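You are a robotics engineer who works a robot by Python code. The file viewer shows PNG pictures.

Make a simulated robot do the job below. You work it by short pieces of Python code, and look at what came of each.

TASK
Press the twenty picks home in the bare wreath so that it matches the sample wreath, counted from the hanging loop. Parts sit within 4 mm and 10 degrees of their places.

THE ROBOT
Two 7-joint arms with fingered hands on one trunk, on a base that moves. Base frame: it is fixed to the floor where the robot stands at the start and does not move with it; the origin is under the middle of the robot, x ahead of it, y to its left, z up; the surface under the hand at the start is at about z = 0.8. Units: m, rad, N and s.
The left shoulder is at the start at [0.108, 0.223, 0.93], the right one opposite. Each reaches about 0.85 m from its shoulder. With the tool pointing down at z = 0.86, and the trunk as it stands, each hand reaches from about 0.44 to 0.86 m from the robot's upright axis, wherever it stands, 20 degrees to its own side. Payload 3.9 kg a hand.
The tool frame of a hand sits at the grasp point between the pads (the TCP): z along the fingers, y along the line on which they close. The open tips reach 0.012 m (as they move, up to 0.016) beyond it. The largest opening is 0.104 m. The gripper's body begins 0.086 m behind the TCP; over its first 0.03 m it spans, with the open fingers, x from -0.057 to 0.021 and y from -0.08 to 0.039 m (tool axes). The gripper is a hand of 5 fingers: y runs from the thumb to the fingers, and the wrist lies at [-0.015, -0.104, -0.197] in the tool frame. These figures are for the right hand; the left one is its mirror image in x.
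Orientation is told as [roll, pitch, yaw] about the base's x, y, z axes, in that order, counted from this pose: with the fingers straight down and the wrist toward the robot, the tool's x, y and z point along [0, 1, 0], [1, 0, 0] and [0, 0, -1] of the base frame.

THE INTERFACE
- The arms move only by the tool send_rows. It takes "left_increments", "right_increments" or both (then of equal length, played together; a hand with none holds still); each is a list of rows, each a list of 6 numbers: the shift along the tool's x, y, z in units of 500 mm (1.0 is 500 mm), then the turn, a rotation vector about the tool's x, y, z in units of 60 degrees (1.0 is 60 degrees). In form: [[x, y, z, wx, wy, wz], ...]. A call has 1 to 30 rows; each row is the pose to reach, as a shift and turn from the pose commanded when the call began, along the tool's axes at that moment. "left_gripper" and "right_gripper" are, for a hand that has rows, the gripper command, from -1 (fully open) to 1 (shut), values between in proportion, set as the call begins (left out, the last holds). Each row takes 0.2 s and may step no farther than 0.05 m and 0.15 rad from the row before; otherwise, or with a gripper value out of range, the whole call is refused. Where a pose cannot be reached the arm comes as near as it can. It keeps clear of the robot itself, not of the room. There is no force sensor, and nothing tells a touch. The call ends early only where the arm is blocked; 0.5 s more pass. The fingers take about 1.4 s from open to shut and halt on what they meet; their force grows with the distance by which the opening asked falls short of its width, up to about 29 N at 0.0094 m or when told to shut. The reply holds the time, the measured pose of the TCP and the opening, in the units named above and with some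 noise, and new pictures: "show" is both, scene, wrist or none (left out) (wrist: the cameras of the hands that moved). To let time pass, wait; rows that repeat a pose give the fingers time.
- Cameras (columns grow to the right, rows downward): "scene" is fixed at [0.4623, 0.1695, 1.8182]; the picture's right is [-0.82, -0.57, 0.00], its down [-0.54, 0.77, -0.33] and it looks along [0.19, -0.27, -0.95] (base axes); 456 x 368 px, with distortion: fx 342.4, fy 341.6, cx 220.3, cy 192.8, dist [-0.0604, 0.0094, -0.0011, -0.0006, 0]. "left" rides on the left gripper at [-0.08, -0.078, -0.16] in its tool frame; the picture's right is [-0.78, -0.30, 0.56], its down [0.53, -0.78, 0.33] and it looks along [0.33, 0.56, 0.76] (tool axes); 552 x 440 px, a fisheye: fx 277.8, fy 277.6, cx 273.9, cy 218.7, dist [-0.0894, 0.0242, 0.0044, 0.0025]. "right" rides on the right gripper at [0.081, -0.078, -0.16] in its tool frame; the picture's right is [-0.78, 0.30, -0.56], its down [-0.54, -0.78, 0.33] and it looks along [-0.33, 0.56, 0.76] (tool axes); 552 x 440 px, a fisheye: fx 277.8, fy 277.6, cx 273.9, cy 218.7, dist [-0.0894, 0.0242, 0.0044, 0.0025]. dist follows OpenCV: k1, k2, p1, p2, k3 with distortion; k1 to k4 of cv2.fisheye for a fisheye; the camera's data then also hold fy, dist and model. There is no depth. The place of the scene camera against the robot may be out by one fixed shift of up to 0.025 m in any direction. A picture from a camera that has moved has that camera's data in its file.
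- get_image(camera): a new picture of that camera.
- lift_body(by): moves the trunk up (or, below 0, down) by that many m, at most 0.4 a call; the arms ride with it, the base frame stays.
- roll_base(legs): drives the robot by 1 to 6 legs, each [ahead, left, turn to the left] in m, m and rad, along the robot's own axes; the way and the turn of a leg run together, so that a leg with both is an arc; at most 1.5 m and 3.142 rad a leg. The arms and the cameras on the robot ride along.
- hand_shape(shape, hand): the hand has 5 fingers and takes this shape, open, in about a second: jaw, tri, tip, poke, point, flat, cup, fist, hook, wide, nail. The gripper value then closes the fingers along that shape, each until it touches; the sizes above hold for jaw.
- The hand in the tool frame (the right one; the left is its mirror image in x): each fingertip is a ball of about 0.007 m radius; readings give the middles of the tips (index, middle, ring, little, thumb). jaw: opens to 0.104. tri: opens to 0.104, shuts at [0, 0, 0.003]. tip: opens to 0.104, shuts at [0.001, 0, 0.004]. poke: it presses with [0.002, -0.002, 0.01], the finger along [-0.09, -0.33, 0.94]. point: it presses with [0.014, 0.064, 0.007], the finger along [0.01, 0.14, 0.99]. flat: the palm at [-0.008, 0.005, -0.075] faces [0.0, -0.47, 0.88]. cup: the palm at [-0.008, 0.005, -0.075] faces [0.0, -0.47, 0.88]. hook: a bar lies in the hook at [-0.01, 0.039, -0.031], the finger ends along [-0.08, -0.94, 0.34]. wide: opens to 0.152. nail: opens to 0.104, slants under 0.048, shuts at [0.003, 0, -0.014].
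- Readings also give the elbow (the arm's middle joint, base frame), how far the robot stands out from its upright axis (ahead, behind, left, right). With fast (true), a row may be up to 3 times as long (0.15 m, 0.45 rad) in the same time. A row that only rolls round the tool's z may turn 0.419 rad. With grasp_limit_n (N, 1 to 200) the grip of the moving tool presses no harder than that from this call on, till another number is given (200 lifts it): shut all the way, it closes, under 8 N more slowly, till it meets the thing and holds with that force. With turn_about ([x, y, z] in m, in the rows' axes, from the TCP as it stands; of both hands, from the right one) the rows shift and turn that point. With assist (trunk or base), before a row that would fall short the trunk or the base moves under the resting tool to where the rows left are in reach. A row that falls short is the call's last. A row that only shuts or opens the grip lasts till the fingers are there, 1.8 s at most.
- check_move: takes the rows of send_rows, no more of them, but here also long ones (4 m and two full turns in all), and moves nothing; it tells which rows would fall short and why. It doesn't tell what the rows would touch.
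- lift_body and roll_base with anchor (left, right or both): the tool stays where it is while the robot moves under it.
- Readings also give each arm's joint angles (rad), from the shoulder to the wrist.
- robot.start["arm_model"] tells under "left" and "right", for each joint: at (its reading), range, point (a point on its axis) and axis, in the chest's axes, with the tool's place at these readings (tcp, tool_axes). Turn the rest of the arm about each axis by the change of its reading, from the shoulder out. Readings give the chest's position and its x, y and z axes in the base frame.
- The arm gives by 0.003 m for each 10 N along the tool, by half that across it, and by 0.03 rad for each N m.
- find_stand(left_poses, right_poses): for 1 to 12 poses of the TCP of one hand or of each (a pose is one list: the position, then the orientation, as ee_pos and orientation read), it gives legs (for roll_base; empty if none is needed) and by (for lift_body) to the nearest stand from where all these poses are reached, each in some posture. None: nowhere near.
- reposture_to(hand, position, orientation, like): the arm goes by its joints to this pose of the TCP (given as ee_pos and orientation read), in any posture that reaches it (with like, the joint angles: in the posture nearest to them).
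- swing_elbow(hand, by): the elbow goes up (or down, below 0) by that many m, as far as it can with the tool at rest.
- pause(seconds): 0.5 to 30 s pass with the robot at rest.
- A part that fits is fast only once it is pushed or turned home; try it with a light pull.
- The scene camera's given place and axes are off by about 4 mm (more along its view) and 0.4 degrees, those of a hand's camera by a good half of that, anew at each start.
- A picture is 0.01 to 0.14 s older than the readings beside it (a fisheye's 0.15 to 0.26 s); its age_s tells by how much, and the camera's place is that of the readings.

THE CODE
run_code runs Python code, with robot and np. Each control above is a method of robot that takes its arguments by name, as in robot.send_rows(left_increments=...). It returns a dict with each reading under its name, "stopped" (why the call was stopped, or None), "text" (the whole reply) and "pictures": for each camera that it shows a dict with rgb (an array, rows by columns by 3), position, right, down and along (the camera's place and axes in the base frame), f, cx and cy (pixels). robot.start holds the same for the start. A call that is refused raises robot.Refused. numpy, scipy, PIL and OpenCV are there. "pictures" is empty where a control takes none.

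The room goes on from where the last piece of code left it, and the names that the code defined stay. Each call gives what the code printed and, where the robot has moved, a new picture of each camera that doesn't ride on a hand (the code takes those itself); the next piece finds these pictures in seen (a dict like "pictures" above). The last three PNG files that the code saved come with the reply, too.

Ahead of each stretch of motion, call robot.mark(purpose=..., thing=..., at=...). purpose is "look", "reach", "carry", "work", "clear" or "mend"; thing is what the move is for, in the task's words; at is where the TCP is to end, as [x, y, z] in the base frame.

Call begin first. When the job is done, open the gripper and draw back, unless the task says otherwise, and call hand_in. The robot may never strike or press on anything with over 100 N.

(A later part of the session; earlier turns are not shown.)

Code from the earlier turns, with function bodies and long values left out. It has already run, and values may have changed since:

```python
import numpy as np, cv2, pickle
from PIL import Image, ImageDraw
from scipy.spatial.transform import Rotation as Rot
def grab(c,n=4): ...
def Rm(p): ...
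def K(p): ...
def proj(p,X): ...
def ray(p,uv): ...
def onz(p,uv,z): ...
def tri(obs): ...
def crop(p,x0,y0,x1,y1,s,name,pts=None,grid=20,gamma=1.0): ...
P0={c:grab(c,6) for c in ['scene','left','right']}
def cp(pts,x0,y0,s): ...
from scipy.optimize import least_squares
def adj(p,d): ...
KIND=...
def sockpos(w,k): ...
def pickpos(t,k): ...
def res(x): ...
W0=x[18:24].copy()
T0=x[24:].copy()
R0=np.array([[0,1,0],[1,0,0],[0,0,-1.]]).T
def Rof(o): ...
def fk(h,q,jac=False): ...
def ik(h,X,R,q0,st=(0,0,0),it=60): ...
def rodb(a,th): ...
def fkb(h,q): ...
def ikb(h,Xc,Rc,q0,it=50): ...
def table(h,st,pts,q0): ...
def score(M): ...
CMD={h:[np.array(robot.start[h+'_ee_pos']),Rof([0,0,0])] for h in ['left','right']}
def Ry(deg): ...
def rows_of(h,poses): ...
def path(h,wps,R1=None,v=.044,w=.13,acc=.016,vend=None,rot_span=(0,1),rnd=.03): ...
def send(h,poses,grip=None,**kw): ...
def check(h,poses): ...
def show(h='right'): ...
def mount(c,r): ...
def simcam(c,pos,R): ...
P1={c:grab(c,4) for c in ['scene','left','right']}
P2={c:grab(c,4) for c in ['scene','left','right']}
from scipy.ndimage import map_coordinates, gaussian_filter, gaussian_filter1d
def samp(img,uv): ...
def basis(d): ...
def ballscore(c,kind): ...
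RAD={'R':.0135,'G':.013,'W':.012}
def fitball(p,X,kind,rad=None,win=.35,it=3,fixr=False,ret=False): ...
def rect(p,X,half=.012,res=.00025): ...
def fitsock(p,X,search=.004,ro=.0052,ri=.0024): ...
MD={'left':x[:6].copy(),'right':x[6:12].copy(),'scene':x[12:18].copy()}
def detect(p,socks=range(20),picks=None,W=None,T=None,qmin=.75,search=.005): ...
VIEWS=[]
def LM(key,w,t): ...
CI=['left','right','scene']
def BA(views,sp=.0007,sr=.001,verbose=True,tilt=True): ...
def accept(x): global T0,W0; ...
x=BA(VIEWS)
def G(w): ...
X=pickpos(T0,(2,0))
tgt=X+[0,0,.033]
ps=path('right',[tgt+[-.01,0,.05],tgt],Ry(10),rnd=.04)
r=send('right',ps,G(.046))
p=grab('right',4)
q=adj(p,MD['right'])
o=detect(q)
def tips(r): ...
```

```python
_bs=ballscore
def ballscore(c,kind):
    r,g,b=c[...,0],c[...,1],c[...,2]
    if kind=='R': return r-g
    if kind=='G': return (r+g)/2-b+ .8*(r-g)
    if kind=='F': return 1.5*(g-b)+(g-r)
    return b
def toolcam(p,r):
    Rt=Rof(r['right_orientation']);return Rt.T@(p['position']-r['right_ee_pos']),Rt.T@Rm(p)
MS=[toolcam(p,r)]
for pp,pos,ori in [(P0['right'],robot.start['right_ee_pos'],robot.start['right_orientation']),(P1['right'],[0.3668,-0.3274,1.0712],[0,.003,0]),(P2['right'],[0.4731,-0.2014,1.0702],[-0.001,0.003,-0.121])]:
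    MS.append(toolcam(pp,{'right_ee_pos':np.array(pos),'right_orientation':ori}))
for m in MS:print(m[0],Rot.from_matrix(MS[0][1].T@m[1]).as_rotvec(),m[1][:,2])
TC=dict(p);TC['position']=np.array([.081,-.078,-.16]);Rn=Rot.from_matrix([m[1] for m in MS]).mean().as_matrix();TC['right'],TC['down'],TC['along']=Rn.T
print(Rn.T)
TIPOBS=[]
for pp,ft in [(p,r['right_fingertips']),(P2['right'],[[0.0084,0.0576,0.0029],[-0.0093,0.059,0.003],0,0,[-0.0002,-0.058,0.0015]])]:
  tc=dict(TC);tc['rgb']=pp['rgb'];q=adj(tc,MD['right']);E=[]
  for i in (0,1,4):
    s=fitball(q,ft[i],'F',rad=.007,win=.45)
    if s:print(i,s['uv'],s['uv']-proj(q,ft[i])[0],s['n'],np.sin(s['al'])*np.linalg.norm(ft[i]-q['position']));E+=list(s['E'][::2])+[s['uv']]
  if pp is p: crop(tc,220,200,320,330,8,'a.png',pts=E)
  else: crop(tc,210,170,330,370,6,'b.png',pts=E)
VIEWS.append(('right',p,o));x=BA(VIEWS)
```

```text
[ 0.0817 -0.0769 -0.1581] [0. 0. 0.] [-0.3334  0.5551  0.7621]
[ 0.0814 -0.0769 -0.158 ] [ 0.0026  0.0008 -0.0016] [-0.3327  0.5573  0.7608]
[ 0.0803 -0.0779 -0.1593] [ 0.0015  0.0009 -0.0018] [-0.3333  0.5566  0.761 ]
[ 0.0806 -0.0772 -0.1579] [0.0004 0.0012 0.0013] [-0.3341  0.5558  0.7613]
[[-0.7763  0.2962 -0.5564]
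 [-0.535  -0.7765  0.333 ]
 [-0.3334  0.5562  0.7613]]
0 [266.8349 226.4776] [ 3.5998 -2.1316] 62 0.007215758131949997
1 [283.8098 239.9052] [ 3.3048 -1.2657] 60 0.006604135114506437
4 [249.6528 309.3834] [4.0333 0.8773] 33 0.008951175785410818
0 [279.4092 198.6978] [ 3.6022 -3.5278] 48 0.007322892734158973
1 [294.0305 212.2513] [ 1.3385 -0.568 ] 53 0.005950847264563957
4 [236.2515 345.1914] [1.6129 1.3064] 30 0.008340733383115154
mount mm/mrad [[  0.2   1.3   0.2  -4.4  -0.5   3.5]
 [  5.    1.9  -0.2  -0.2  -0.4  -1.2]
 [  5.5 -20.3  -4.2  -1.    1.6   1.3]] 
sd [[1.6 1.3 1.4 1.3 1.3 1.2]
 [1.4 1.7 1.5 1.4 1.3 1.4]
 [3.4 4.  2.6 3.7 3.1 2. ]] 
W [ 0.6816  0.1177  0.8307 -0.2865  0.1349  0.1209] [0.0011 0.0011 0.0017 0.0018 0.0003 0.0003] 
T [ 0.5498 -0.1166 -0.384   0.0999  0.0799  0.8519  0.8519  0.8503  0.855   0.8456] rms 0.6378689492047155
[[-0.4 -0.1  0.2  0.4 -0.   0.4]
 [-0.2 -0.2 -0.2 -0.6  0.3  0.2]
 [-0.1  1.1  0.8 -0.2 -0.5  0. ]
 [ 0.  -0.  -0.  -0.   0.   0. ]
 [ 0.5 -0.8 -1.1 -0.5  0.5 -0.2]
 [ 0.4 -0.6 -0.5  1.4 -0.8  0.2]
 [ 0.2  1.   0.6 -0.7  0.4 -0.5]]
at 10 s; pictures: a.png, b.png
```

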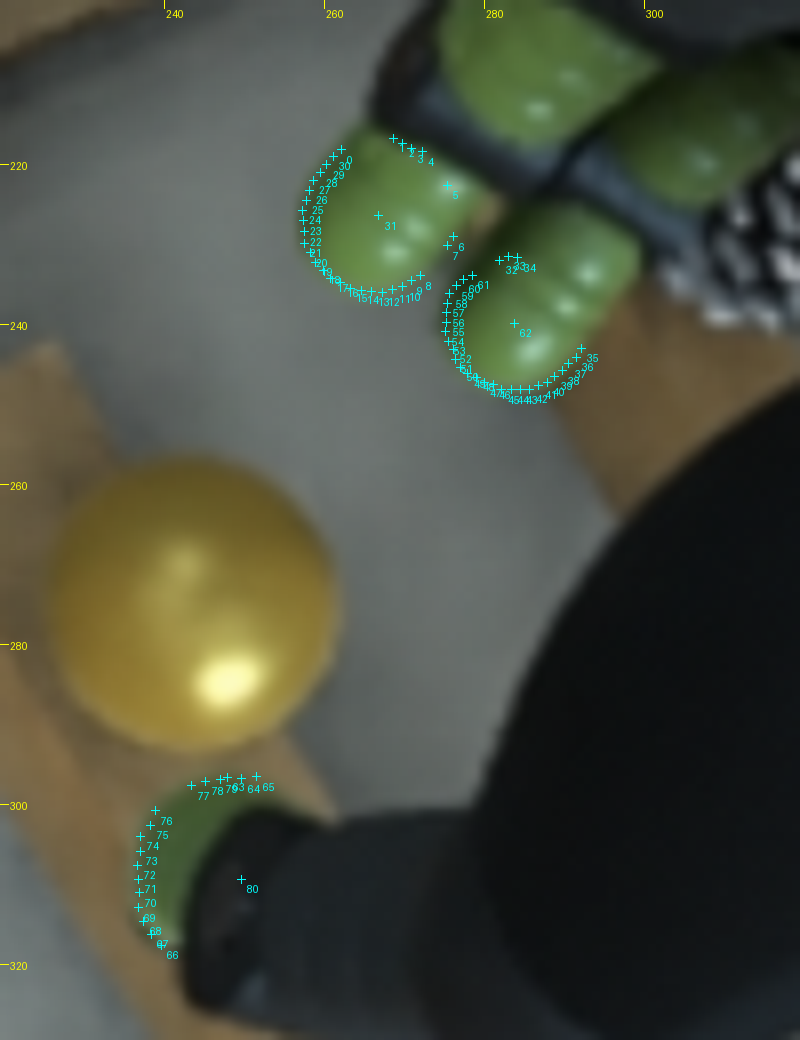

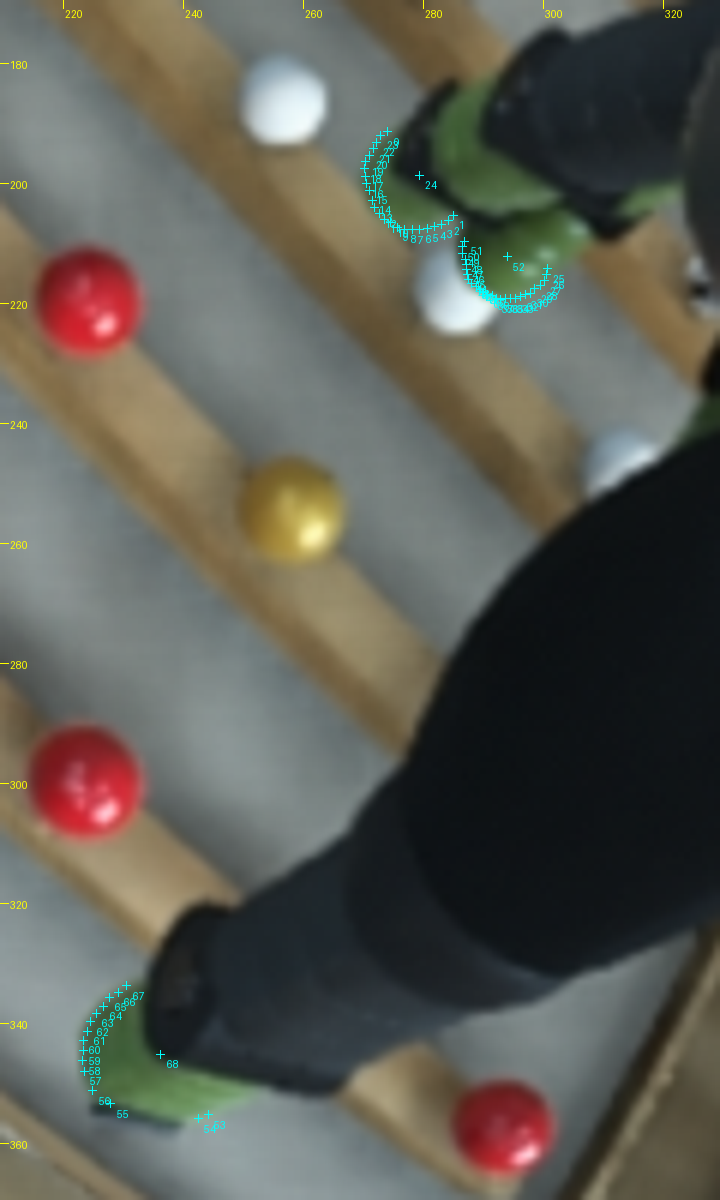

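```python
TC['position']=np.array([.081,-.0775,-.159])
TIPO=[(np.array([0.0094,0.0308,0.0045]),np.array([266.6,226.7])),(np.array([-0.0081,0.0301,0.0048]),np.array([284.1,239.4])),(np.array([0.0005,-0.0316,0.0033]),np.array([247.5,307.7]))]
def BA(views,sp=.0007,sr=.0012,verbose=True,pv=True):
    n=len(views);obs=[(list(o.keys()),np.array([v['uv'] for v in o.values()]),np.array([.25 if k[0]=='s' else .2 for k in o])) for c,p,o in views]
    def res(x):
        w=x[18:24];t=x[24:34];r=[];L={}
        for i,(c,p,o) in enumerate(views):
            j=CI.index(c);e=x[34+6*i:40+6*i];q=adj(p,x[6*j:6*j+6]+e);ks,uv,sg=obs[i]
            for k in ks:
                if k not in L:L[k]=LM(k,w,t)
            r.append(((proj(q,[L[k] for k in ks])-uv)/sg[:,None]).ravel())
        e=x[34:].reshape(-1,6)
        r.append(((proj(adj(TC,x[6:12]),[a for a,b in TIPO])-[b for a,b in TIPO])/1.2).ravel())
        r+=[x[:3]/.0025,x[3:6]/.004,x[6:9]/.0025,x[9:12]/.004,x[12:15]/.015,x[15:18]/.007,(e[:,:3]/sp).ravel(),(e[:,3:]/sr).ravel(),(t[8:10]-T0[8:10]-(t[5]-T0[5]))/.001,(t[3:5]-[.1,.08])/.0001,(w[4:6]-[.135,.121])/.0002]
        return np.concatenate(r)
    x0=np.r_[MD['left'],MD['right'],MD['scene'],W0,T0,np.zeros(6*n)]
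    S=least_squares(res,x0,x_scale=1e-3,loss='soft_l1',f_scale=2.5);x=S.x
    sd=np.sqrt(np.diag(np.linalg.inv(S.jac.T@S.jac)))
    if verbose:
        print('mount mm/mrad',x[:18].reshape(3,6).round(4)*1000,'\nsd',sd[:18].reshape(3,6).round(4)*1000,'\nW',x[18:24],sd[18:24],'\nT',x[24:34],'rms',np.sqrt(np.mean(S.fun**2)))
        if pv:print((x[34:].reshape(-1,6)*1000).round(1))
    return x
x=BA(VIEWS);accept(x)
def locate(c,p,o,sp=.0012,sr=.002):
    ks=list(o);L=[LM(k,W0,T0) for k in ks];uv=np.array([o[k]['uv'] for k in ks])
    f=lambda e:np.r_[((proj(adj(p,MD[c]+e),L)-uv)/.25).ravel(),e[:3]/sp,e[3:]/sr]
    S=least_squares(f,np.zeros(6),x_scale=1e-3,loss='soft_l1',f_scale=2);return adj(p,MD[c]+S.x),S.x,np.sqrt(np.mean(S.fun[:-6]**2))*.25
def toolpose(q):
    tc=adj(TC,MD['right']);R=Rm(q)@Rm(tc).T;return q['position']-R@tc['position'],R
q,e,rms=locate('right',p,o);tp,tR=toolpose(q);X=pickpos(T0,(2,0))
print(e,rms,'tool',tp,Rot.from_matrix(tR@R0.T).as_euler('xyz'),'ball in tool',tR.T@(X-tp),X)
```

```text
mount mm/mrad [[  0.5   3.1   0.7  -3.7  -0.    3.9]
 [  3.    2.5   0.2  -0.6  -0.1  -0.5]
 [  5.3 -18.7  -3.4  -0.8   1.9   2.2]] 
sd [[1.2 0.9 1.1 1.3 1.3 1.2]
 [0.6 0.6 1.3 1.4 1.4 1.4]
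 [3.2 3.9 1.7 3.7 3.1 2. ]] 
W [ 0.6812  0.1185  0.829  -0.2875  0.135   0.121 ] [0.0007 0.0008 0.0012 0.0016 0.0001 0.0001] 
T [ 0.549  -0.1157 -0.3849  0.1     0.08    0.8501  0.8501  0.8486  0.8533  0.8439] rms 0.6366427122698562
[[-0.4 -0.2  0.7  0.7 -0.3  0.4]
 [-0.1 -0.1 -0.3 -0.7  0.4  0.3]
 [-0.1  1.4  0.5 -0.3 -0.4  0.1]
 [ 0.  -0.  -0.  -0.   0.1  0.1]
 [ 0.5 -0.7 -1.4 -0.7  0.7 -0.2]
 [ 0.6 -0.4 -0.5  1.5 -0.7  0.2]
 [ 0.5  0.9  0.8 -0.8  0.7 -0.6]]
[ 0.0005  0.0009  0.0008 -0.0009  0.0006 -0.0007] 0.10048356206996159 tool [ 0.7351 -0.1907  0.8829] [-0.0026  0.0027  0.178 ] ball in tool [ 0.0001 -0.0007  0.0328] [ 0.7343 -0.1908  0.8501]
at 10 s; pictures: none, as the robot has not moved
```

```python
d=tR@(tR.T@(X-tp)-np.array([.0005,.0008,.004]));print(d)
r=send('right',path('right',[CMD['right'][0]+d]));show()
def look(picks=None,socks=range(20),n=3,keep=True):
    p=grab('right',n);q=adj(p,MD['right']);o=detect(q,socks=socks,picks=picks)
    if len(o)>=3:
        q,e,rms=locate('right',p,o)
        if keep and rms<.3:VIEWS.append(('right',p,o))
    else:e,rms=np.zeros(6),-1
    q['o']=o;q['e']=e;q['rms']=rms;return q
LEFTP=set(KIND)
qa=look(LEFTP-{(2,0)});tp,tR=toolpose(qa);print(len(qa['o']),qa['e'],qa['rms'],tp,'ball in tool',tR.T@(X-tp))
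sa=fitball(qa,X,'G');print(sa['uv'],proj(qa,X),sa['n'],sa['al'])
r=send('right',[tuple(CMD['right'])],1.0,grasp_limit_n=12);show();print(r['right_fingertips'])
qb=look(LEFTP-{(2,0)});tp,tR=toolpose(qb);print(len(qb['o']),qb['e'],qb['rms'],tp,'ball in tool',tR.T@(X-tp))
sb=fitball(qb,X,'G');print(sb['uv'],proj(qb,X),sb['n'],sb['al'])
a=crop(qa,200,200,320,330,6,None,gamma=.7);b=crop(qb,200,200,320,330,6,None,gamma=.7)
def hcat(ims,name):
    im=Image.new('RGB',(sum(i.width for i in ims),max(i.height for i in ims)));x_=0
    for i in ims:im.paste(i,(x_,0));x_+=i.width
    if name:im.save(name)
    return im
hcat([a,b],'a.png')
```

```text
[-0.0015 -0.0007 -0.0288]
t 10.5 pos [0.732, -0.1915, 0.8559] ori [-0.002, 0.001, 0.179] w 0.0463 cmd [ 0.7336 -0.1921  0.856 ] q [-0.241, 2.325, 0.569, 1.693, 1.991, -0.721, 0.274]
8 [ 0.0003 -0.0007 -0.0002 -0.0023  0.0008 -0.0005] 0.08747332700030633 [ 0.7329 -0.191   0.856 ] ball in tool [-0.      0.0014  0.0058]
[262.0667 266.4531] [[262.2185 266.6356]] 84 0.0726513627659284
t 12.3 pos [0.732, -0.1915, 0.8564] ori [-0.002, 0.001, 0.179] w 0.0205 cmd [ 0.7336 -0.1921  0.856 ] q [-0.241, 2.325, 0.569, 1.691, 1.991, -0.721, 0.274]
[[0.009, 0.0167, 0.0047], [-0.0084, 0.0175, 0.004], [-0.0246, -0.0066, -0.06], [-0.0357, -0.007, -0.0662], [-0.0003, -0.02, 0.0029]]
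9 [-0.0004 -0.0002  0.0002 -0.0033  0.0012 -0.0008] 0.0932780168425915 [ 0.7325 -0.1912  0.8556] ball in tool [0.0001 0.0019 0.0054]
[261.491  268.4224] [[262.5966 265.8913]] 65 0.0729698867142377
at 12 s; pictures: scene, a.png
```

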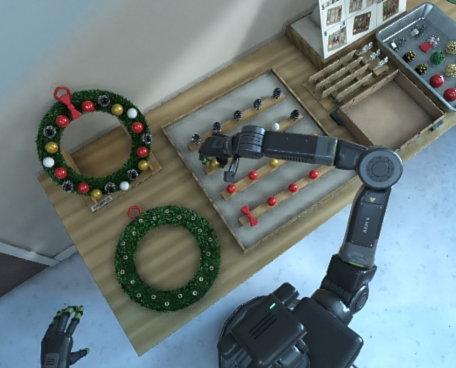

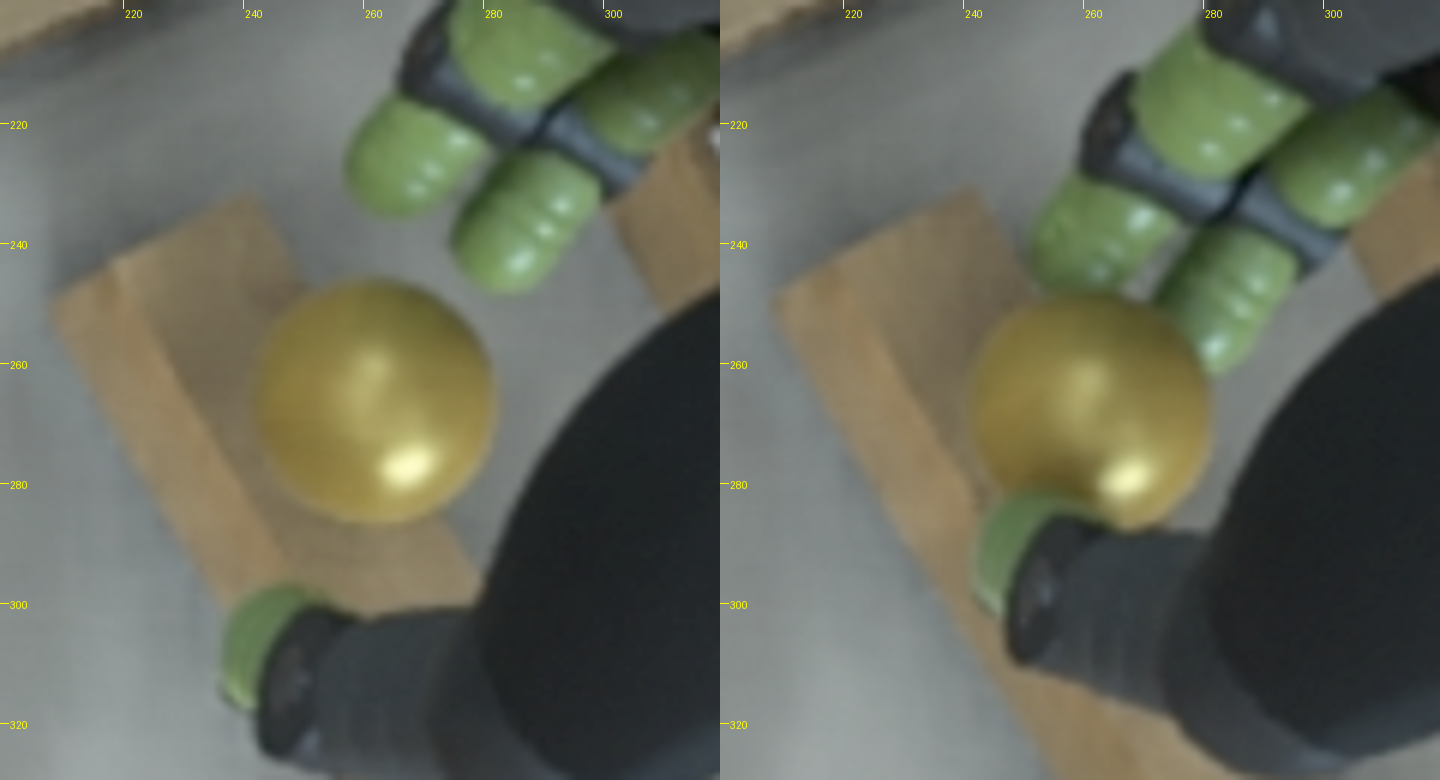

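```python
LEFTP-={(2,0)}
S12=sockpos(W0,12)
robot.mark(purpose='carry',thing='gold ball pick to socket 12',at=(S12+[0,0,.022]).tolist())
r=send('right',path('right',[CMD['right'][0]+[0,0,.045]],v=.015));show();print(r['right_fingertips'])
qc=look(LEFTP);tp,tR=toolpose(qc);print(len(qc['o']),qc['e'],qc['rms'],tp)
sc=fitball(qc,tp+tR@[0,0,.005],'G');print(sc['uv'],sc['n'],sc['al'])
pl_=grab('left',4);ps_=grab('scene',4)
ql_=adj(pl_,MD['left']);u=proj(ql_,tp)[0].astype(int)
hcat([crop(qc,200,210,320,340,6,None,gamma=.7),crop(pl_,u[0]-30,max(0,u[1]-30),u[0]+30,u[1]+40,11,None,gamma=.7)],'a.png')
```

```text
t 13.7 pos [0.7326, -0.1898, 0.9021] ori [-0.002, 0.001, 0.179] w 0.0205 cmd [ 0.7336 -0.1921  0.901 ] q [-0.199, 2.337, 0.627, 1.625, 2.066, -0.836, 0.22]
[[0.009, 0.0167, 0.0047], [-0.0082, 0.0166, 0.0038], [-0.0247, -0.0042, -0.0656], [-0.0376, -0.0064, -0.0698], [-0.0003, -0.02, 0.0029]]
13 [-0.0001 -0.0011 -0.0004 -0.001   0.0003 -0.0004] 0.12780275193559854 [ 0.7324 -0.1908  0.9016]
[260.7712 269.1902] 69 0.07368728739879257
at 14 s; pictures: scene, a.png
```

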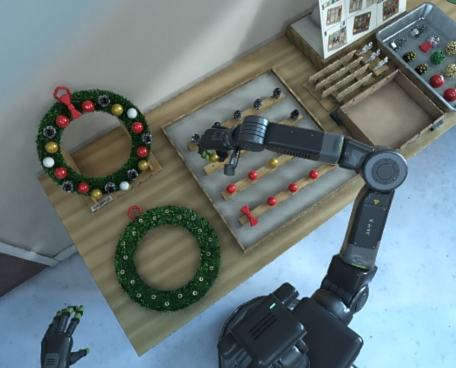

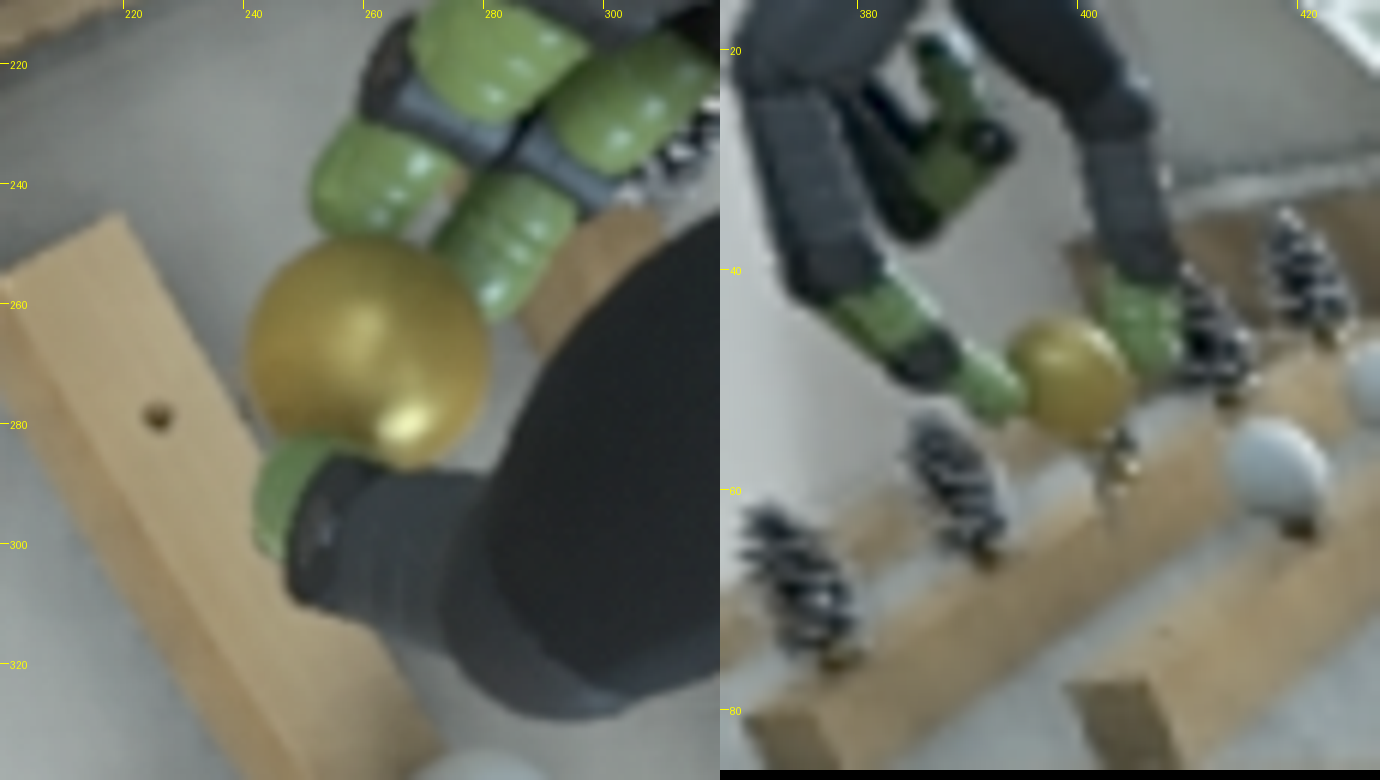

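```python
tgt=S12+[0.001,-.001,.052];c=CMD['right'][0]
ps=path('right',[c+[-.01,.03,.03],tgt+[.005,-.015,.045],tgt],rnd=.04);print(len(ps),check('right',ps))
r=send('right',ps);show();print(r['right_fingertips'],r['chest position'],r['right_elbow'])
def lookL(socks=range(20),picks=None,n=4):
    p=grab('left',n);q=adj(p,MD['left']);o=detect(q,socks=socks,picks=LEFTP if picks is None else picks,qmin=.72,search=.006)
    q,e,rms=locate('left',p,o);q['o']=o;q['e']=e;q['rms']=rms;q['raw']=p;return q
qd=look(LEFTP);tp,tR=toolpose(qd);print(len(qd['o']),qd['e'],qd['rms'],tp,Rot.from_matrix(tR@R0.T).as_euler('xyz'))
qL=lookL();print(len(qL['o']),qL['e'],qL['rms'])
sd_=fitball(qd,tp+tR@[0,0,.005],'G');sL=fitball(qL,tp+tR@[0,0,.005],'G');B,rr=tri([(qd,sd_['uv']),(qL,sL['uv'])]);print(sd_['uv'],B,rr,tR.T@(B-tp),S12)
u=proj(qL,B)[0].astype(int)
hcat([crop(qd,200,230,300,330,7,None,gamma=.7,pts=proj(qd,[B,B-[0,0,.034],S12])),crop(qL,u[0]-30,u[1]-25,u[0]+40,u[1]+55,10,None,gamma=.7,pts=proj(qL,[B,B-[0,0,.034],S12]))],'a.png')
crop(qd,0,0,552,440,2,'b.png',grid=50)
```

```text
13 right hand would fall short: row 8, 9, 10, 11, 12, 13 (row 8: joint 2 at its end (1 is at the shoulder); short by 0.031 m and 0.0 rad; another posture of the arm reaches the last pose; with assist the robot looks for a place from which the rows are in reach)
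right fingertips at the last pose, as now bent (base frame): [[0.612, 0.237, 0.878], [0.616, 0.219, 0.878], [0.597, 0.199, 0.947], [0.598, 0.187, 0.952], [0.578, 0.221, 0.879]]
t 16.0 pos [0.6521, 0.0567, 0.9284] ori [0.001, 0.007, 0.176] w 0.0204 cmd [0.6    0.2246 0.881 ] q [-0.635, 2.559, 1.564, 1.95, 1.564, -1.382, 1.122]
[[0.009, 0.0167, 0.0047], [-0.0082, 0.0166, 0.0038], [-0.0247, -0.0042, -0.0656], [-0.0376, -0.0064, -0.0698], [-0.0003, -0.02, 0.0029]] [0.2216, 0.1599, 0.9422] [0.4428, -0.2577, 1.0842]
19 [-0.0017  0.0007 -0.     -0.0006  0.0015  0.0015] 0.23182450161428556 [0.6521 0.0577 0.9274] [-0.0008  0.0032  0.1755]
20 [ 0.0009 -0.0002 -0.0012  0.0008  0.0009  0.0007] 0.10937849925007609
[260.9156 269.1559] [0.6498 0.0591 0.9252] [array([ 0.4, -0.5]), array([0.3, 0.1])] [ 0.0018 -0.002   0.0021] [0.599  0.2256 0.829 ]
at 16 s; pictures: scene, a.png, b.png
```

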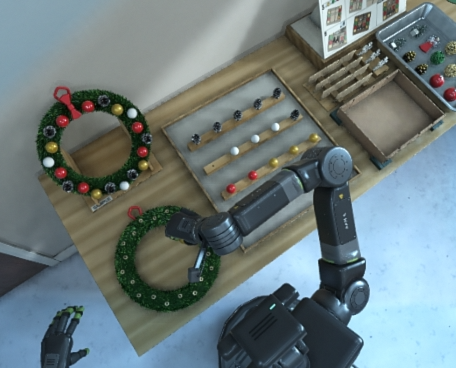

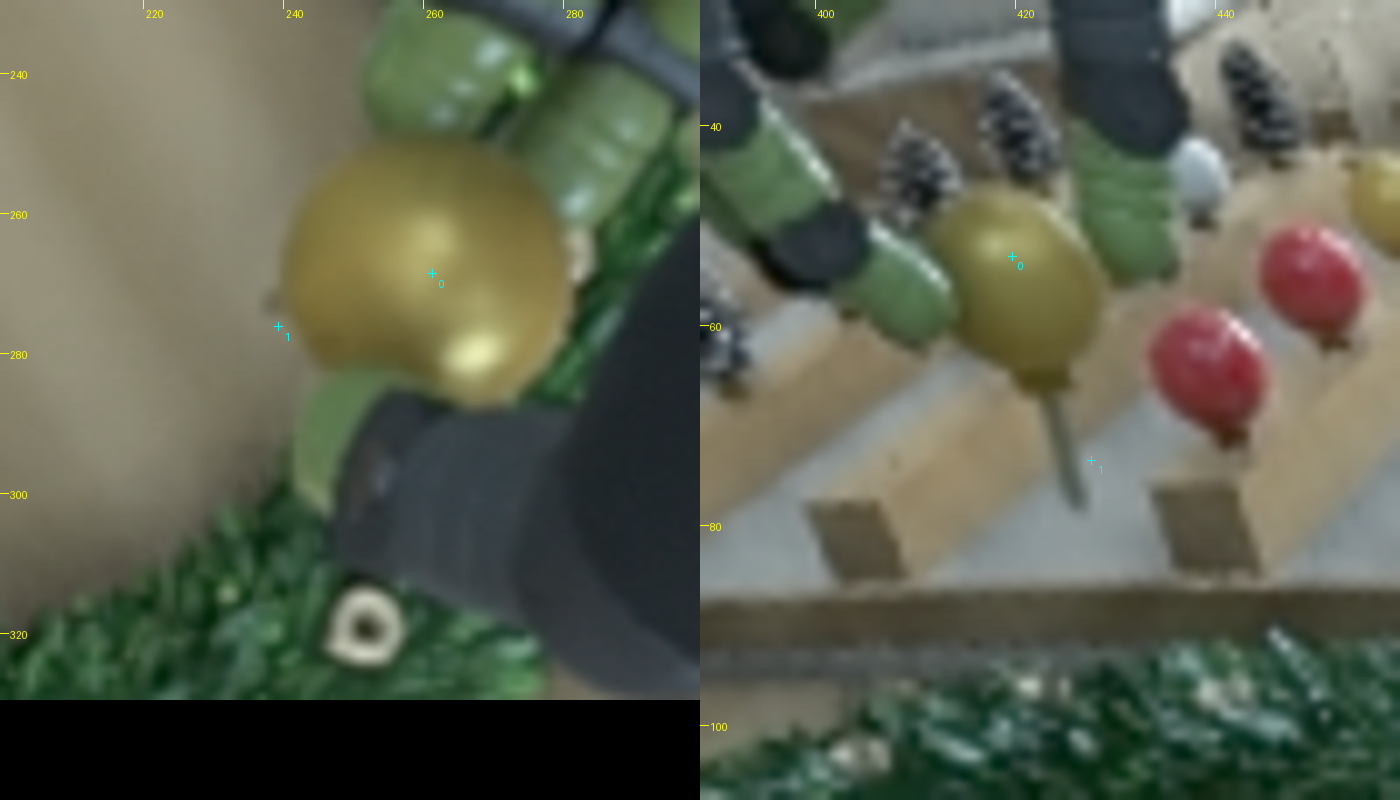

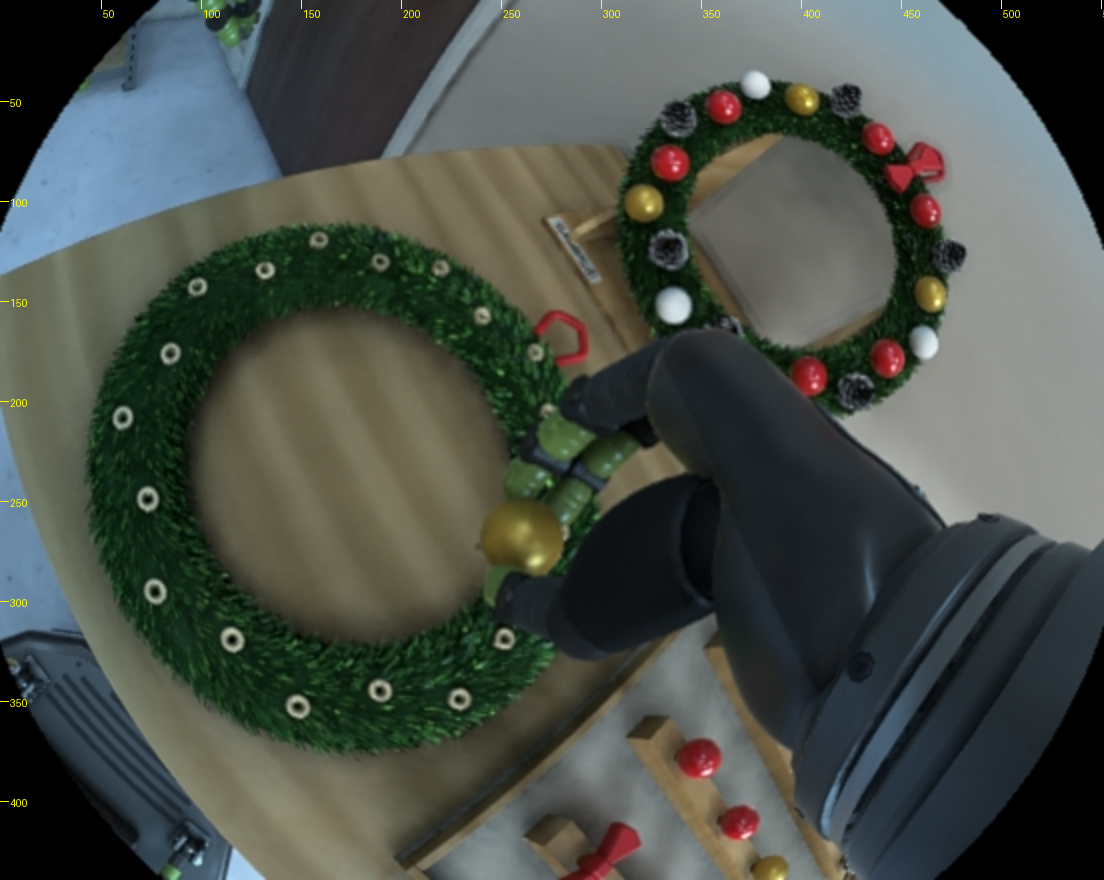

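```python
print(r['text'][:900])
print(robot.check_move(right_increments=[[0,0,0,0,0,0]])['text']);print(tips(r))
CMD['right']=[np.array([0.6521,0.0567,0.9284]),Ry(10)]
for k in (8,3):
    for y in (-20,-5,10,25,40):
        S=sockpos(W0,k);ps=path('right',[S+[0,0,.06],S+[0,0,.012]],Ry(y),rot_span=(0,.6));print(k,y,check('right',ps).split('\n')[0])
CH=np.array([0.0725,-0.0005,0.9421]);ST=(0.1505,0.170,-0.124)
for k in (8,3):
    for y in (-20,-5,10,25,40):
        print(k,y,ik('right',sockpos(W0,k)+[0,0,.04],Ry(y),r['right_joint angles'],ST))
```

```text
time_s: 16.0
left_ee_pos: [0.7302, 0.402, 0.8851]
left_orientation: [-0.173, -0.434, -0.844]
left_grip_width: 0.1037
left_shape: jaw
left_fingertips: [[-0.0066, 0.0582, 0.0025], [0.011, 0.0599, 0.0043], [0.0273, 0.0602, 0.0001], [0.0427, 0.0576, -0.018], [0.0002, -0.0589, 0.002]]
left_joint angles: [1.244, 1.34, -0.48, 1.822, 2.032, -1.031, -0.34]
left_elbow: [0.3974, 0.681, 0.8901]
right_ee_pos: [0.6521, 0.0567, 0.9284]
right_orientation: [0.001, 0.007, 0.176]
right_grip_width: 0.0204
right_shape: tri
right_fingertips: [[0.009, 0.0167, 0.0047], [-0.0082, 0.0166, 0.0038], [-0.0247, -0.0042, -0.0656], [-0.0376, -0.0064, -0.0698], [-0.0003, -0.02, 0.0029]]
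right_joint angles: [-0.635, 2.559, 1.564, 1.95, 1.564, -1.382, 1.122]
right_elbow: [0.4428, -0.2577, 1.0842]
right hand out of reach, approached as far as the arm can: row 8 (row 8: joint 2 at its end (1 is at the shoulder); short by 0.
every row is in reach
right fingertips at the last pose, as now bent (base frame): [[0.667, 0.069, 0.925], [0.67, 0.051, 0.925], [0.651, 0.032, 0.994], [0.652, 0.02, 0.999], [0.632, 0.054, 0.926]]
[[0.6669 0.0685 0.9236]
 [0.6699 0.0515 0.9245]
 [0.6528 0.0317 0.994 ]
 [0.6529 0.0186 0.9982]
 [0.6324 0.0529 0.9256]]
8 -20 right hand would fall short: row 1, 2, 3, 4, 5, 6, 7, 8 (row 1: joint 2 at its end (1 is at the shoulder); short by 0.009 m and 0.052 rad; another posture of the arm reaches the last pose; with assist the robot looks for a place from which the rows are in reach)
8 -5 right hand would fall short: row 2, 3, 4, 5, 6 (row 2: joint 2 at its end (1 is at the shoulder); short by 0.017 m and 0.052 rad; another posture of the arm reaches the last pose; with assist the robot looks for a place from which the rows are in reach)
8 10 every row is in reach
8 25 every row is in reach
8 40 every row is in reach
3 -20 right hand would fall short: row 1, 2, 3, 4, 5, 6, 7, 8 (row 1: joint 2 at its end (1 is at the shoulder); short by 0.006 m and 0.035 rad; another posture of the arm reaches the last pose; with assist the robot looks for a place from which the rows are in reach)
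3 -5 every row is in reach
3 10 every row is in reach
3 25 every row is in reach
3 40 every row is in reach
8 -20 (array([-0.509 ,  2.5656,  1.4731,  2.278 ,  1.6188, -1.6018,  2.048 ]), np.float64(0.055351673732744223), np.float64(0.0), array([ 0.4255, -0.2512,  1.1146]))
8 -5 (array([-0.4981,  2.5656,  1.4558,  2.321 ,  1.5593, -1.4465,  1.7886]), np.float64(0.024758487848525856), np.float64(0.0), array([ 0.4241, -0.251 ,  1.1162]))
8 10 (array([-0.4866,  2.5444,  1.4198,  2.344 ,  1.5401, -1.2688,  1.5058]), np.float64(2.0122792321330962e-16), np.float64(0.02119252488776402), array([ 0.4195, -0.2566,  1.1152]))
8 25 (array([-0.4884,  2.4576,  1.3821,  2.3383,  1.5769, -1.0976,  1.1834]), np.float64(3.469446951953614e-17), np.float64(0.10802853448210614), array([ 0.4058, -0.279 ,  1.1039]))
8 40 (array([-0.4956,  2.396 ,  1.3414,  2.3019,  1.6919, -0.9501,  0.808 ]), np.float64(1.8786342440958564e-16), np.float64(0.1696780599531249), array([ 0.3963, -0.2941,  1.0936]))
3 -20 (array([-0.7055,  2.5656,  1.3682,  1.8112,  1.37  , -1.4742,  1.5149]), np.float64(0.029013137587990085), np.float64(0.0), array([ 0.4584, -0.2555,  1.0662]))
3 -5 (array([-0.6728,  2.5596,  1.3235,  1.8369,  1.412 , -1.2819,  1.2566]), np.float64(3.1031676915590914e-17), np.float64(0.00607036221933166), array([ 0.4535, -0.2568,  1.0724]))
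3 10 (array([-0.66  ,  2.5006,  1.2929,  1.8303,  1.5019, -1.1127,  0.9508]), np.float64(2.966732183033997e-16), np.float64(0.06507602626491904), array([ 0.4413, -0.272 ,  1.0696]))
3 25 (array([-0.6589,  2.4628,  1.2676,  1.7882,  1.6628, -0.9823,  0.5844]), np.float64(1.576213700060856e-16), np.float64(0.10282537758621979), array([ 0.4341, -0.2816,  1.0657]))
3 40 (array([-0.6845,  2.4475,  1.2706,  1.7137,  1.8754, -0.9318,  0.1692]), np.float64(1.3597399555105182e-16), np.float64(0.11812591766745939), array([ 0.4345, -0.2857,  1.0583]))
at 16 s; pictures: scene
```

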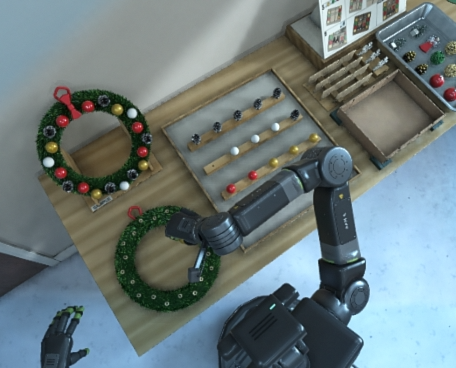

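```python
x=BA(VIEWS+[('left',qL['raw'],qL['o'])],pv=False);accept(x);VIEWS.append(('left',qL['raw'],qL['o']))
def reloc(c,q):
    raw=q.get('raw') or [v[1] for v in VIEWS if v[2] is q['o']][0]
    n,e,rms=locate(c,raw,q['o']);n.update(o=q['o'],e=e,rms=rms,raw=raw);return n
qd=reloc('right',qd);qL=reloc('left',qL);tp,tR=toolpose(qd);print(tp,qd['rms'],qL['rms'])
B,rr=tri([(qd,sd_['uv']),(qL,np.array([419.8,55.8]))]);print('ball',tR.T@(B-tp),rr,'dist',np.linalg.norm(B-qd['position'])*np.sin(sd_['al']))
Tp,rr=tri([(qd,np.array([238.0,272.9])),(qL,np.array([426.1,77.6]))]);print('tip',tR.T@(Tp-tp),rr,np.linalg.norm(Tp-B),tR.T@(Tp-B))
hcat([crop(qd,228,255,258,290,20,None,gamma=.7,pts=proj(qd,[B,Tp]),grid=5),crop(qL,405,42,440,85,18,None,gamma=.7,pts=proj(qL,[B,Tp]),grid=5)],'a.png')
hcat([crop(qc,228,255,258,290,20,None,gamma=.7,grid=5),crop(pl_,390,40,415,70,24,None,gamma=.7,grid=5)],'b.png')
ims=[]
for k in (5,6,7,8,9,10):
    c,xx,yy,uv=rect(qd,sockpos(W0,k),.008,.00008);ims.append(Image.fromarray(c.astype(np.uint8)))
hcat(ims,'c.png')
```

```text
mount mm/mrad [[  0.6   2.7   0.9  -3.2   0.7   4.6]
 [  2.8   2.2   0.4  -2.1   0.9   0.2]
 [  5.1 -18.9  -2.9  -0.7   2.1   3.1]] 
sd [[1.  0.8 1.1 1.1 1.1 1. ]
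 [0.5 0.6 1.1 1.1 1.1 1.1]
 [3.2 3.8 1.6 3.7 3.  1.8]] 
W [ 0.6816  0.1181  0.829  -0.2883  0.135   0.121 ] [0.0006 0.0006 0.0011 0.0013 0.0001 0.0001] 
T [ 0.5493 -0.1159 -0.386   0.1     0.08    0.8501  0.8501  0.8485  0.8532  0.8438] rms 0.6429105235924178
[0.6524 0.0574 0.9274] 0.23187813102157562 0.10695177971231189
ball [-0.0002 -0.0005  0.0066] [array([-0.,  0.]), array([-0., -0.])] dist 0.014720484152604157
tip [0.0015 0.0027 0.0422] [array([ 0.2, -0.3]), array([0.2, 0. ])] 0.03574542554868212 [0.0016 0.0032 0.0356]
at 16 s; pictures: a.png, b.png, c.png
```

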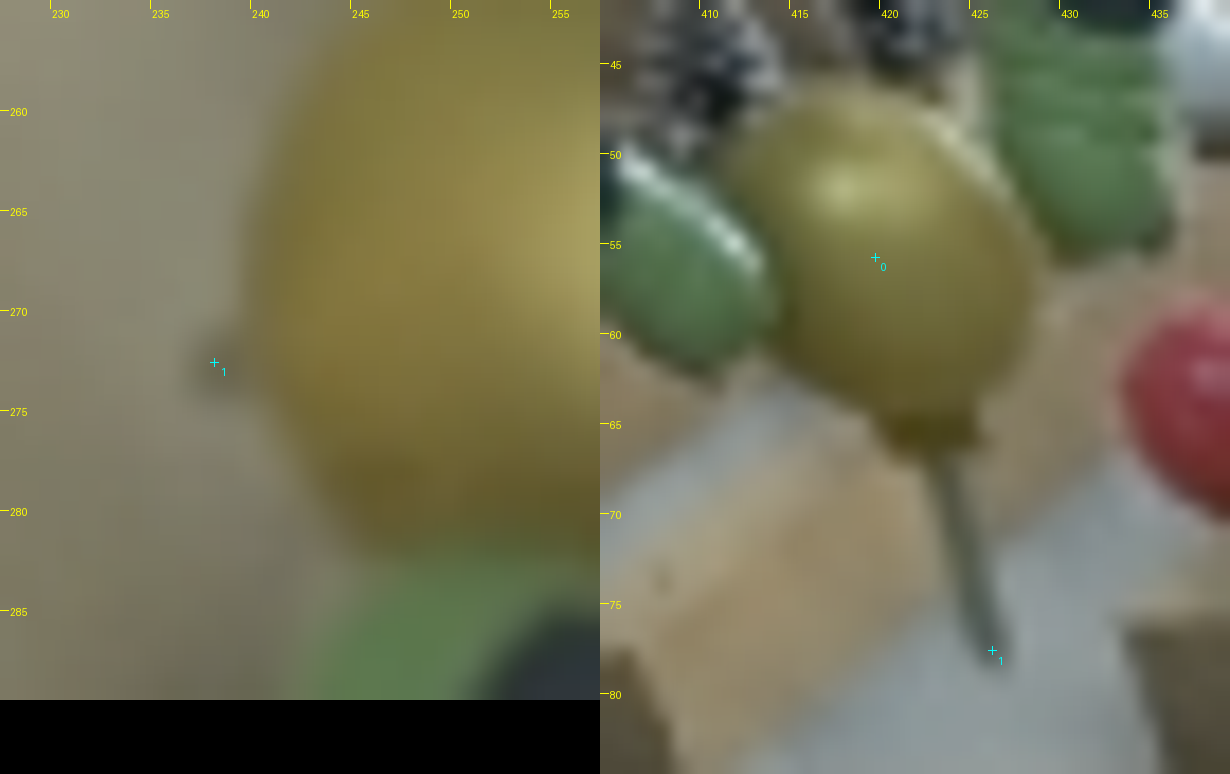

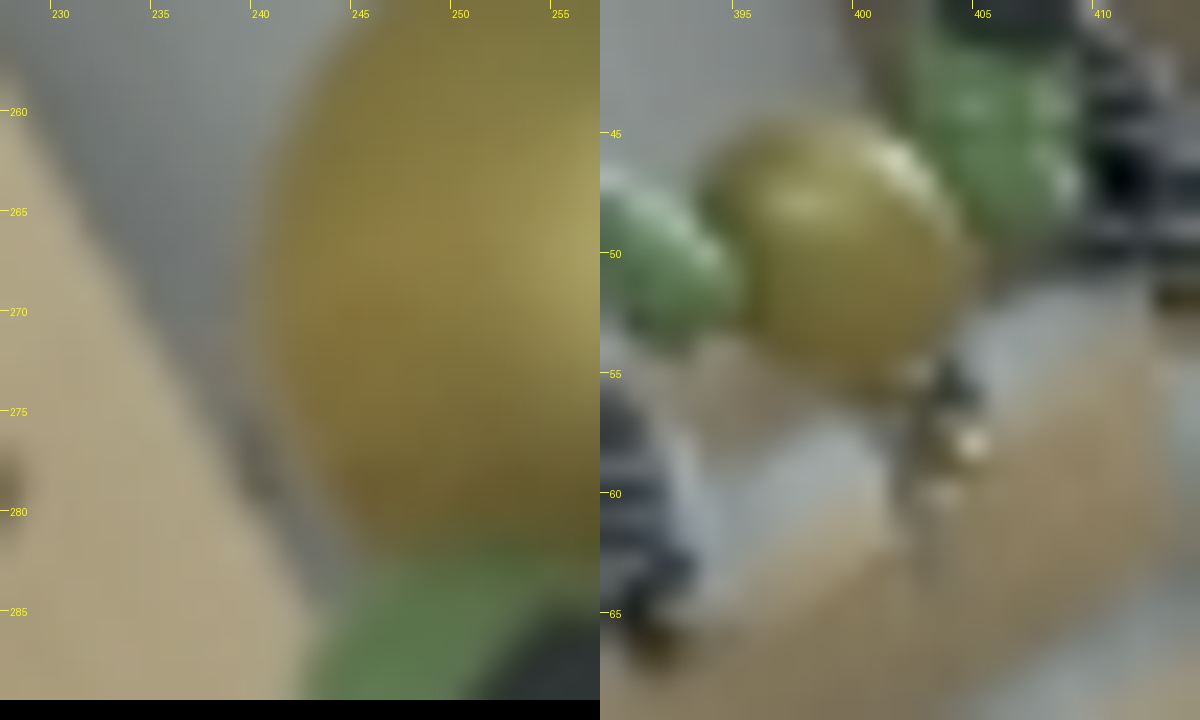

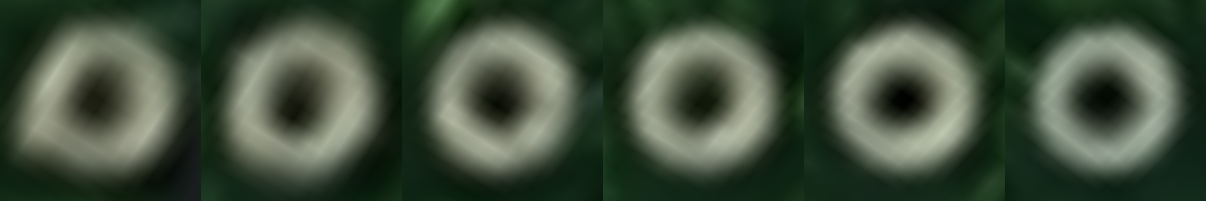

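```python
H=dict(ball=tR.T@(B-tp),tip=tR.T@(Tp-tp))
def upright(yaw,H,frac=1.):
    R=Ry(yaw);a=R@(H['tip']-H['ball']);a/=np.linalg.norm(a);c=np.cross(a,[0,0,-1.]);s=np.linalg.norm(c)
    return Rot.from_rotvec(c/max(s,1e-9)*np.arcsin(s)*frac).as_matrix()@R
def go(ps,grip=None,**kw):
    t=check('right',ps)
    if not t.startswith('every row'): raise RuntimeError(t)
    r=send('right',ps,grip,**kw)
    if 'out of reach' in r['text'] or r['stopped']: raise RuntimeError(r['text'])
    return r
CMD['right']=[np.array([0.6517,0.0570,0.9288]),Ry(10)]
S=sockpos(W0,8);R=upright(30,H);tgt=S+[0,0,.007]-R@H['tip']+[0,0,.001]
robot.mark(purpose='carry',thing='gold ball pick to socket 8',at=(tgt-[0,0,.025]).tolist())
r=go(path('right',[tgt+[0,0,.035],tgt],R,rot_span=(0,.8)));show()
qd=look(LEFTP);tp,tR=toolpose(qd);qL=lookL();print(len(qd['o']),qd['e'],qd['rms'],len(qL['o']),qL['rms'],tp,Rot.from_matrix(tR@R.T).as_rotvec())
B=tp+tR@H['ball'];Tp=tp+tR@H['tip'];print('tip-sock',Tp-S,'ball-sock',B-S,fitball(qd,B,'G')['uv'])
def two(qd,qL,pts,name,sL=14):
    u=proj(qL,np.mean(pts,0))[0].round().astype(int);v=proj(qd,np.mean(pts,0))[0].round().astype(int)
    return hcat([crop(qd,v[0]-30,v[1]-30,v[0]+30,v[1]+30,12,None,gamma=.7,pts=proj(qd,pts),grid=10),crop(qL,u[0]-22,u[1]-26,u[0]+22,u[1]+26,sL,None,gamma=.7,pts=proj(qL,pts),grid=10)],name)
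two(qd,qL,[B,Tp,S],'a.png')
```

```text
t 17.7 pos [0.5541, 0.0757, 0.8793] ori [-0.039, 0.089, 0.525] w 0.0217 cmd [0.5551 0.074  0.8793] q [-0.661, 2.498, 1.62, 2.239, 1.663, -1.309, 1.011]
13 [ 0.0007  0.0002 -0.0005  0.0008  0.001  -0.0007] 0.2066748986653947 17 0.19713235161887668 [0.5561 0.075  0.8801] [0.0058 0.0003 0.0036]
tip-sock [0.001  0.0012 0.0088] ball-sock [0.001  0.001  0.0445] [260.8737 269.398 ]
at 18 s; pictures: scene, a.png
```

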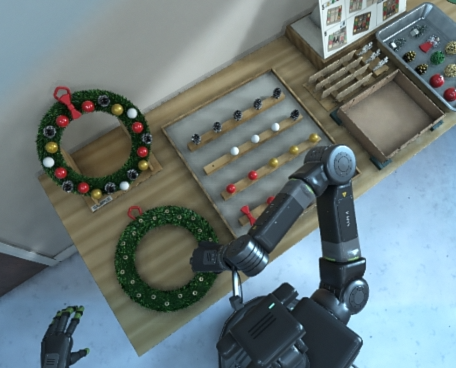

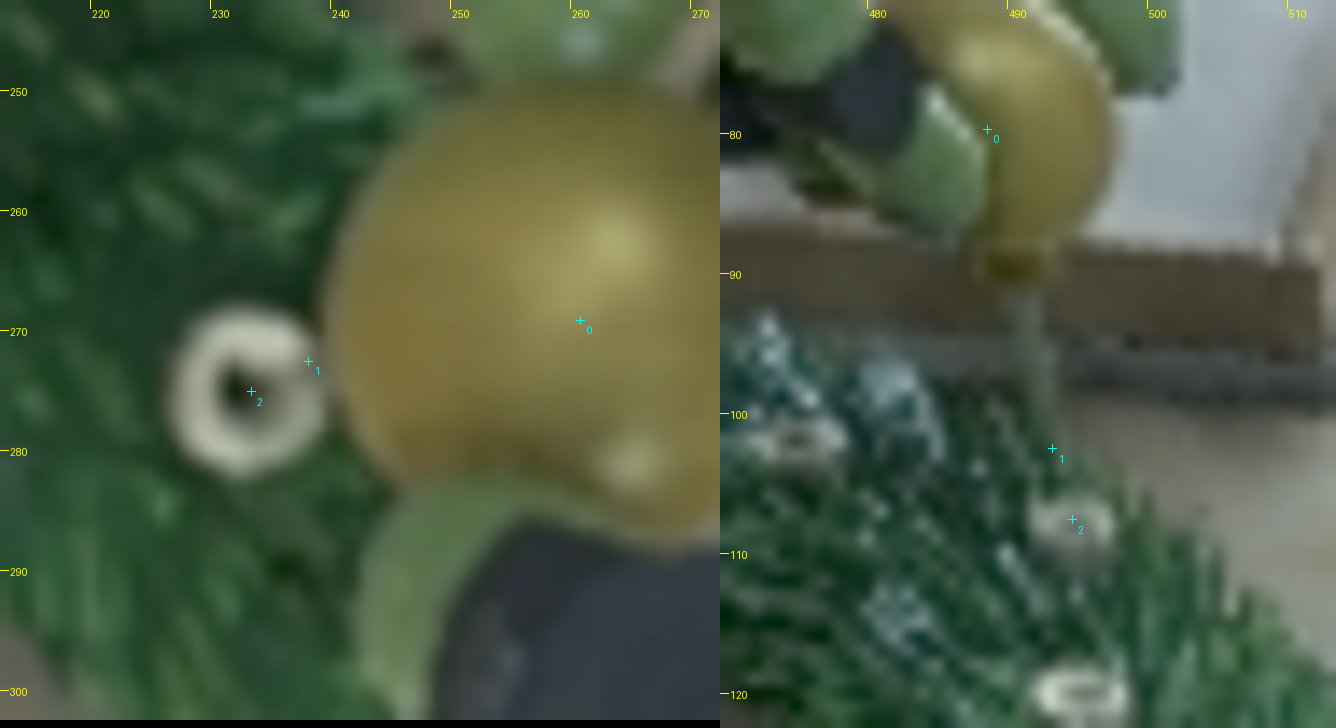

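```python
robot.mark(purpose='work',thing='press the gold ball pick home in socket 8',at=(S+[0,0,.022]).tolist())
c=CMD['right'][0];e=Tp-S;a=c-[e[0],e[1],0]
R=CMD['right'][1]
r=go([(a-[0,0,z],R) for z in (.003,.006,.009,.012,.015,.018)]);show();print(r['right_fingertips'])
def state(kind,k,name='a.png'):
    global qd,qL,tp,tR,B,Tp
    S=sockpos(W0,k)
    qd=look(LEFTP,socks=FREE-{k});tp,tR=toolpose(qd);qL=lookL(socks=FREE-{k})
    B=tp+tR@H['ball'];Tp=tp+tR@H['tip'];s=fitball(qd,B,kind) if kind in 'RGW' else None
    print(len(qd['o']),round(qd['rms'],2),len(qL['o']),round(qL['rms'],2),'tool-cmd',(tp-CMD['right'][0])*1e3,'tip-sock',(Tp-S)*1e3,'ball-sock',(B-S)*1e3,s and (s['uv'],s['n']),proj(qd,B)[0])
    two(qd,qL,[B,Tp,S],name)
FREE=set(range(20))
state('G',8)
```

```text
t 19.2 pos [0.5534, 0.0745, 0.863] ori [-0.041, 0.091, 0.526] w 0.0222 cmd [0.5541 0.0728 0.8613] q [-0.681, 2.492, 1.583, 2.272, 1.614, -1.279, 1.037]
[[0.009, 0.0167, 0.0047], [-0.0082, 0.0166, 0.0038], [-0.0251, -0.0049, -0.0657], [-0.0374, -0.0053, -0.0707], [-0.0001, -0.0197, 0.0031]]
12 0.19 17 0.17 tool-cmd [1.4504 1.8585 0.6042] tip-sock [ 0.4014  0.9136 -9.4004] ball-sock [ 0.4175  0.6947 26.3443] (array([261.155 , 269.5982]), 64) [260.9066 269.167 ]
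at 19 s; pictures: scene, a.png
```

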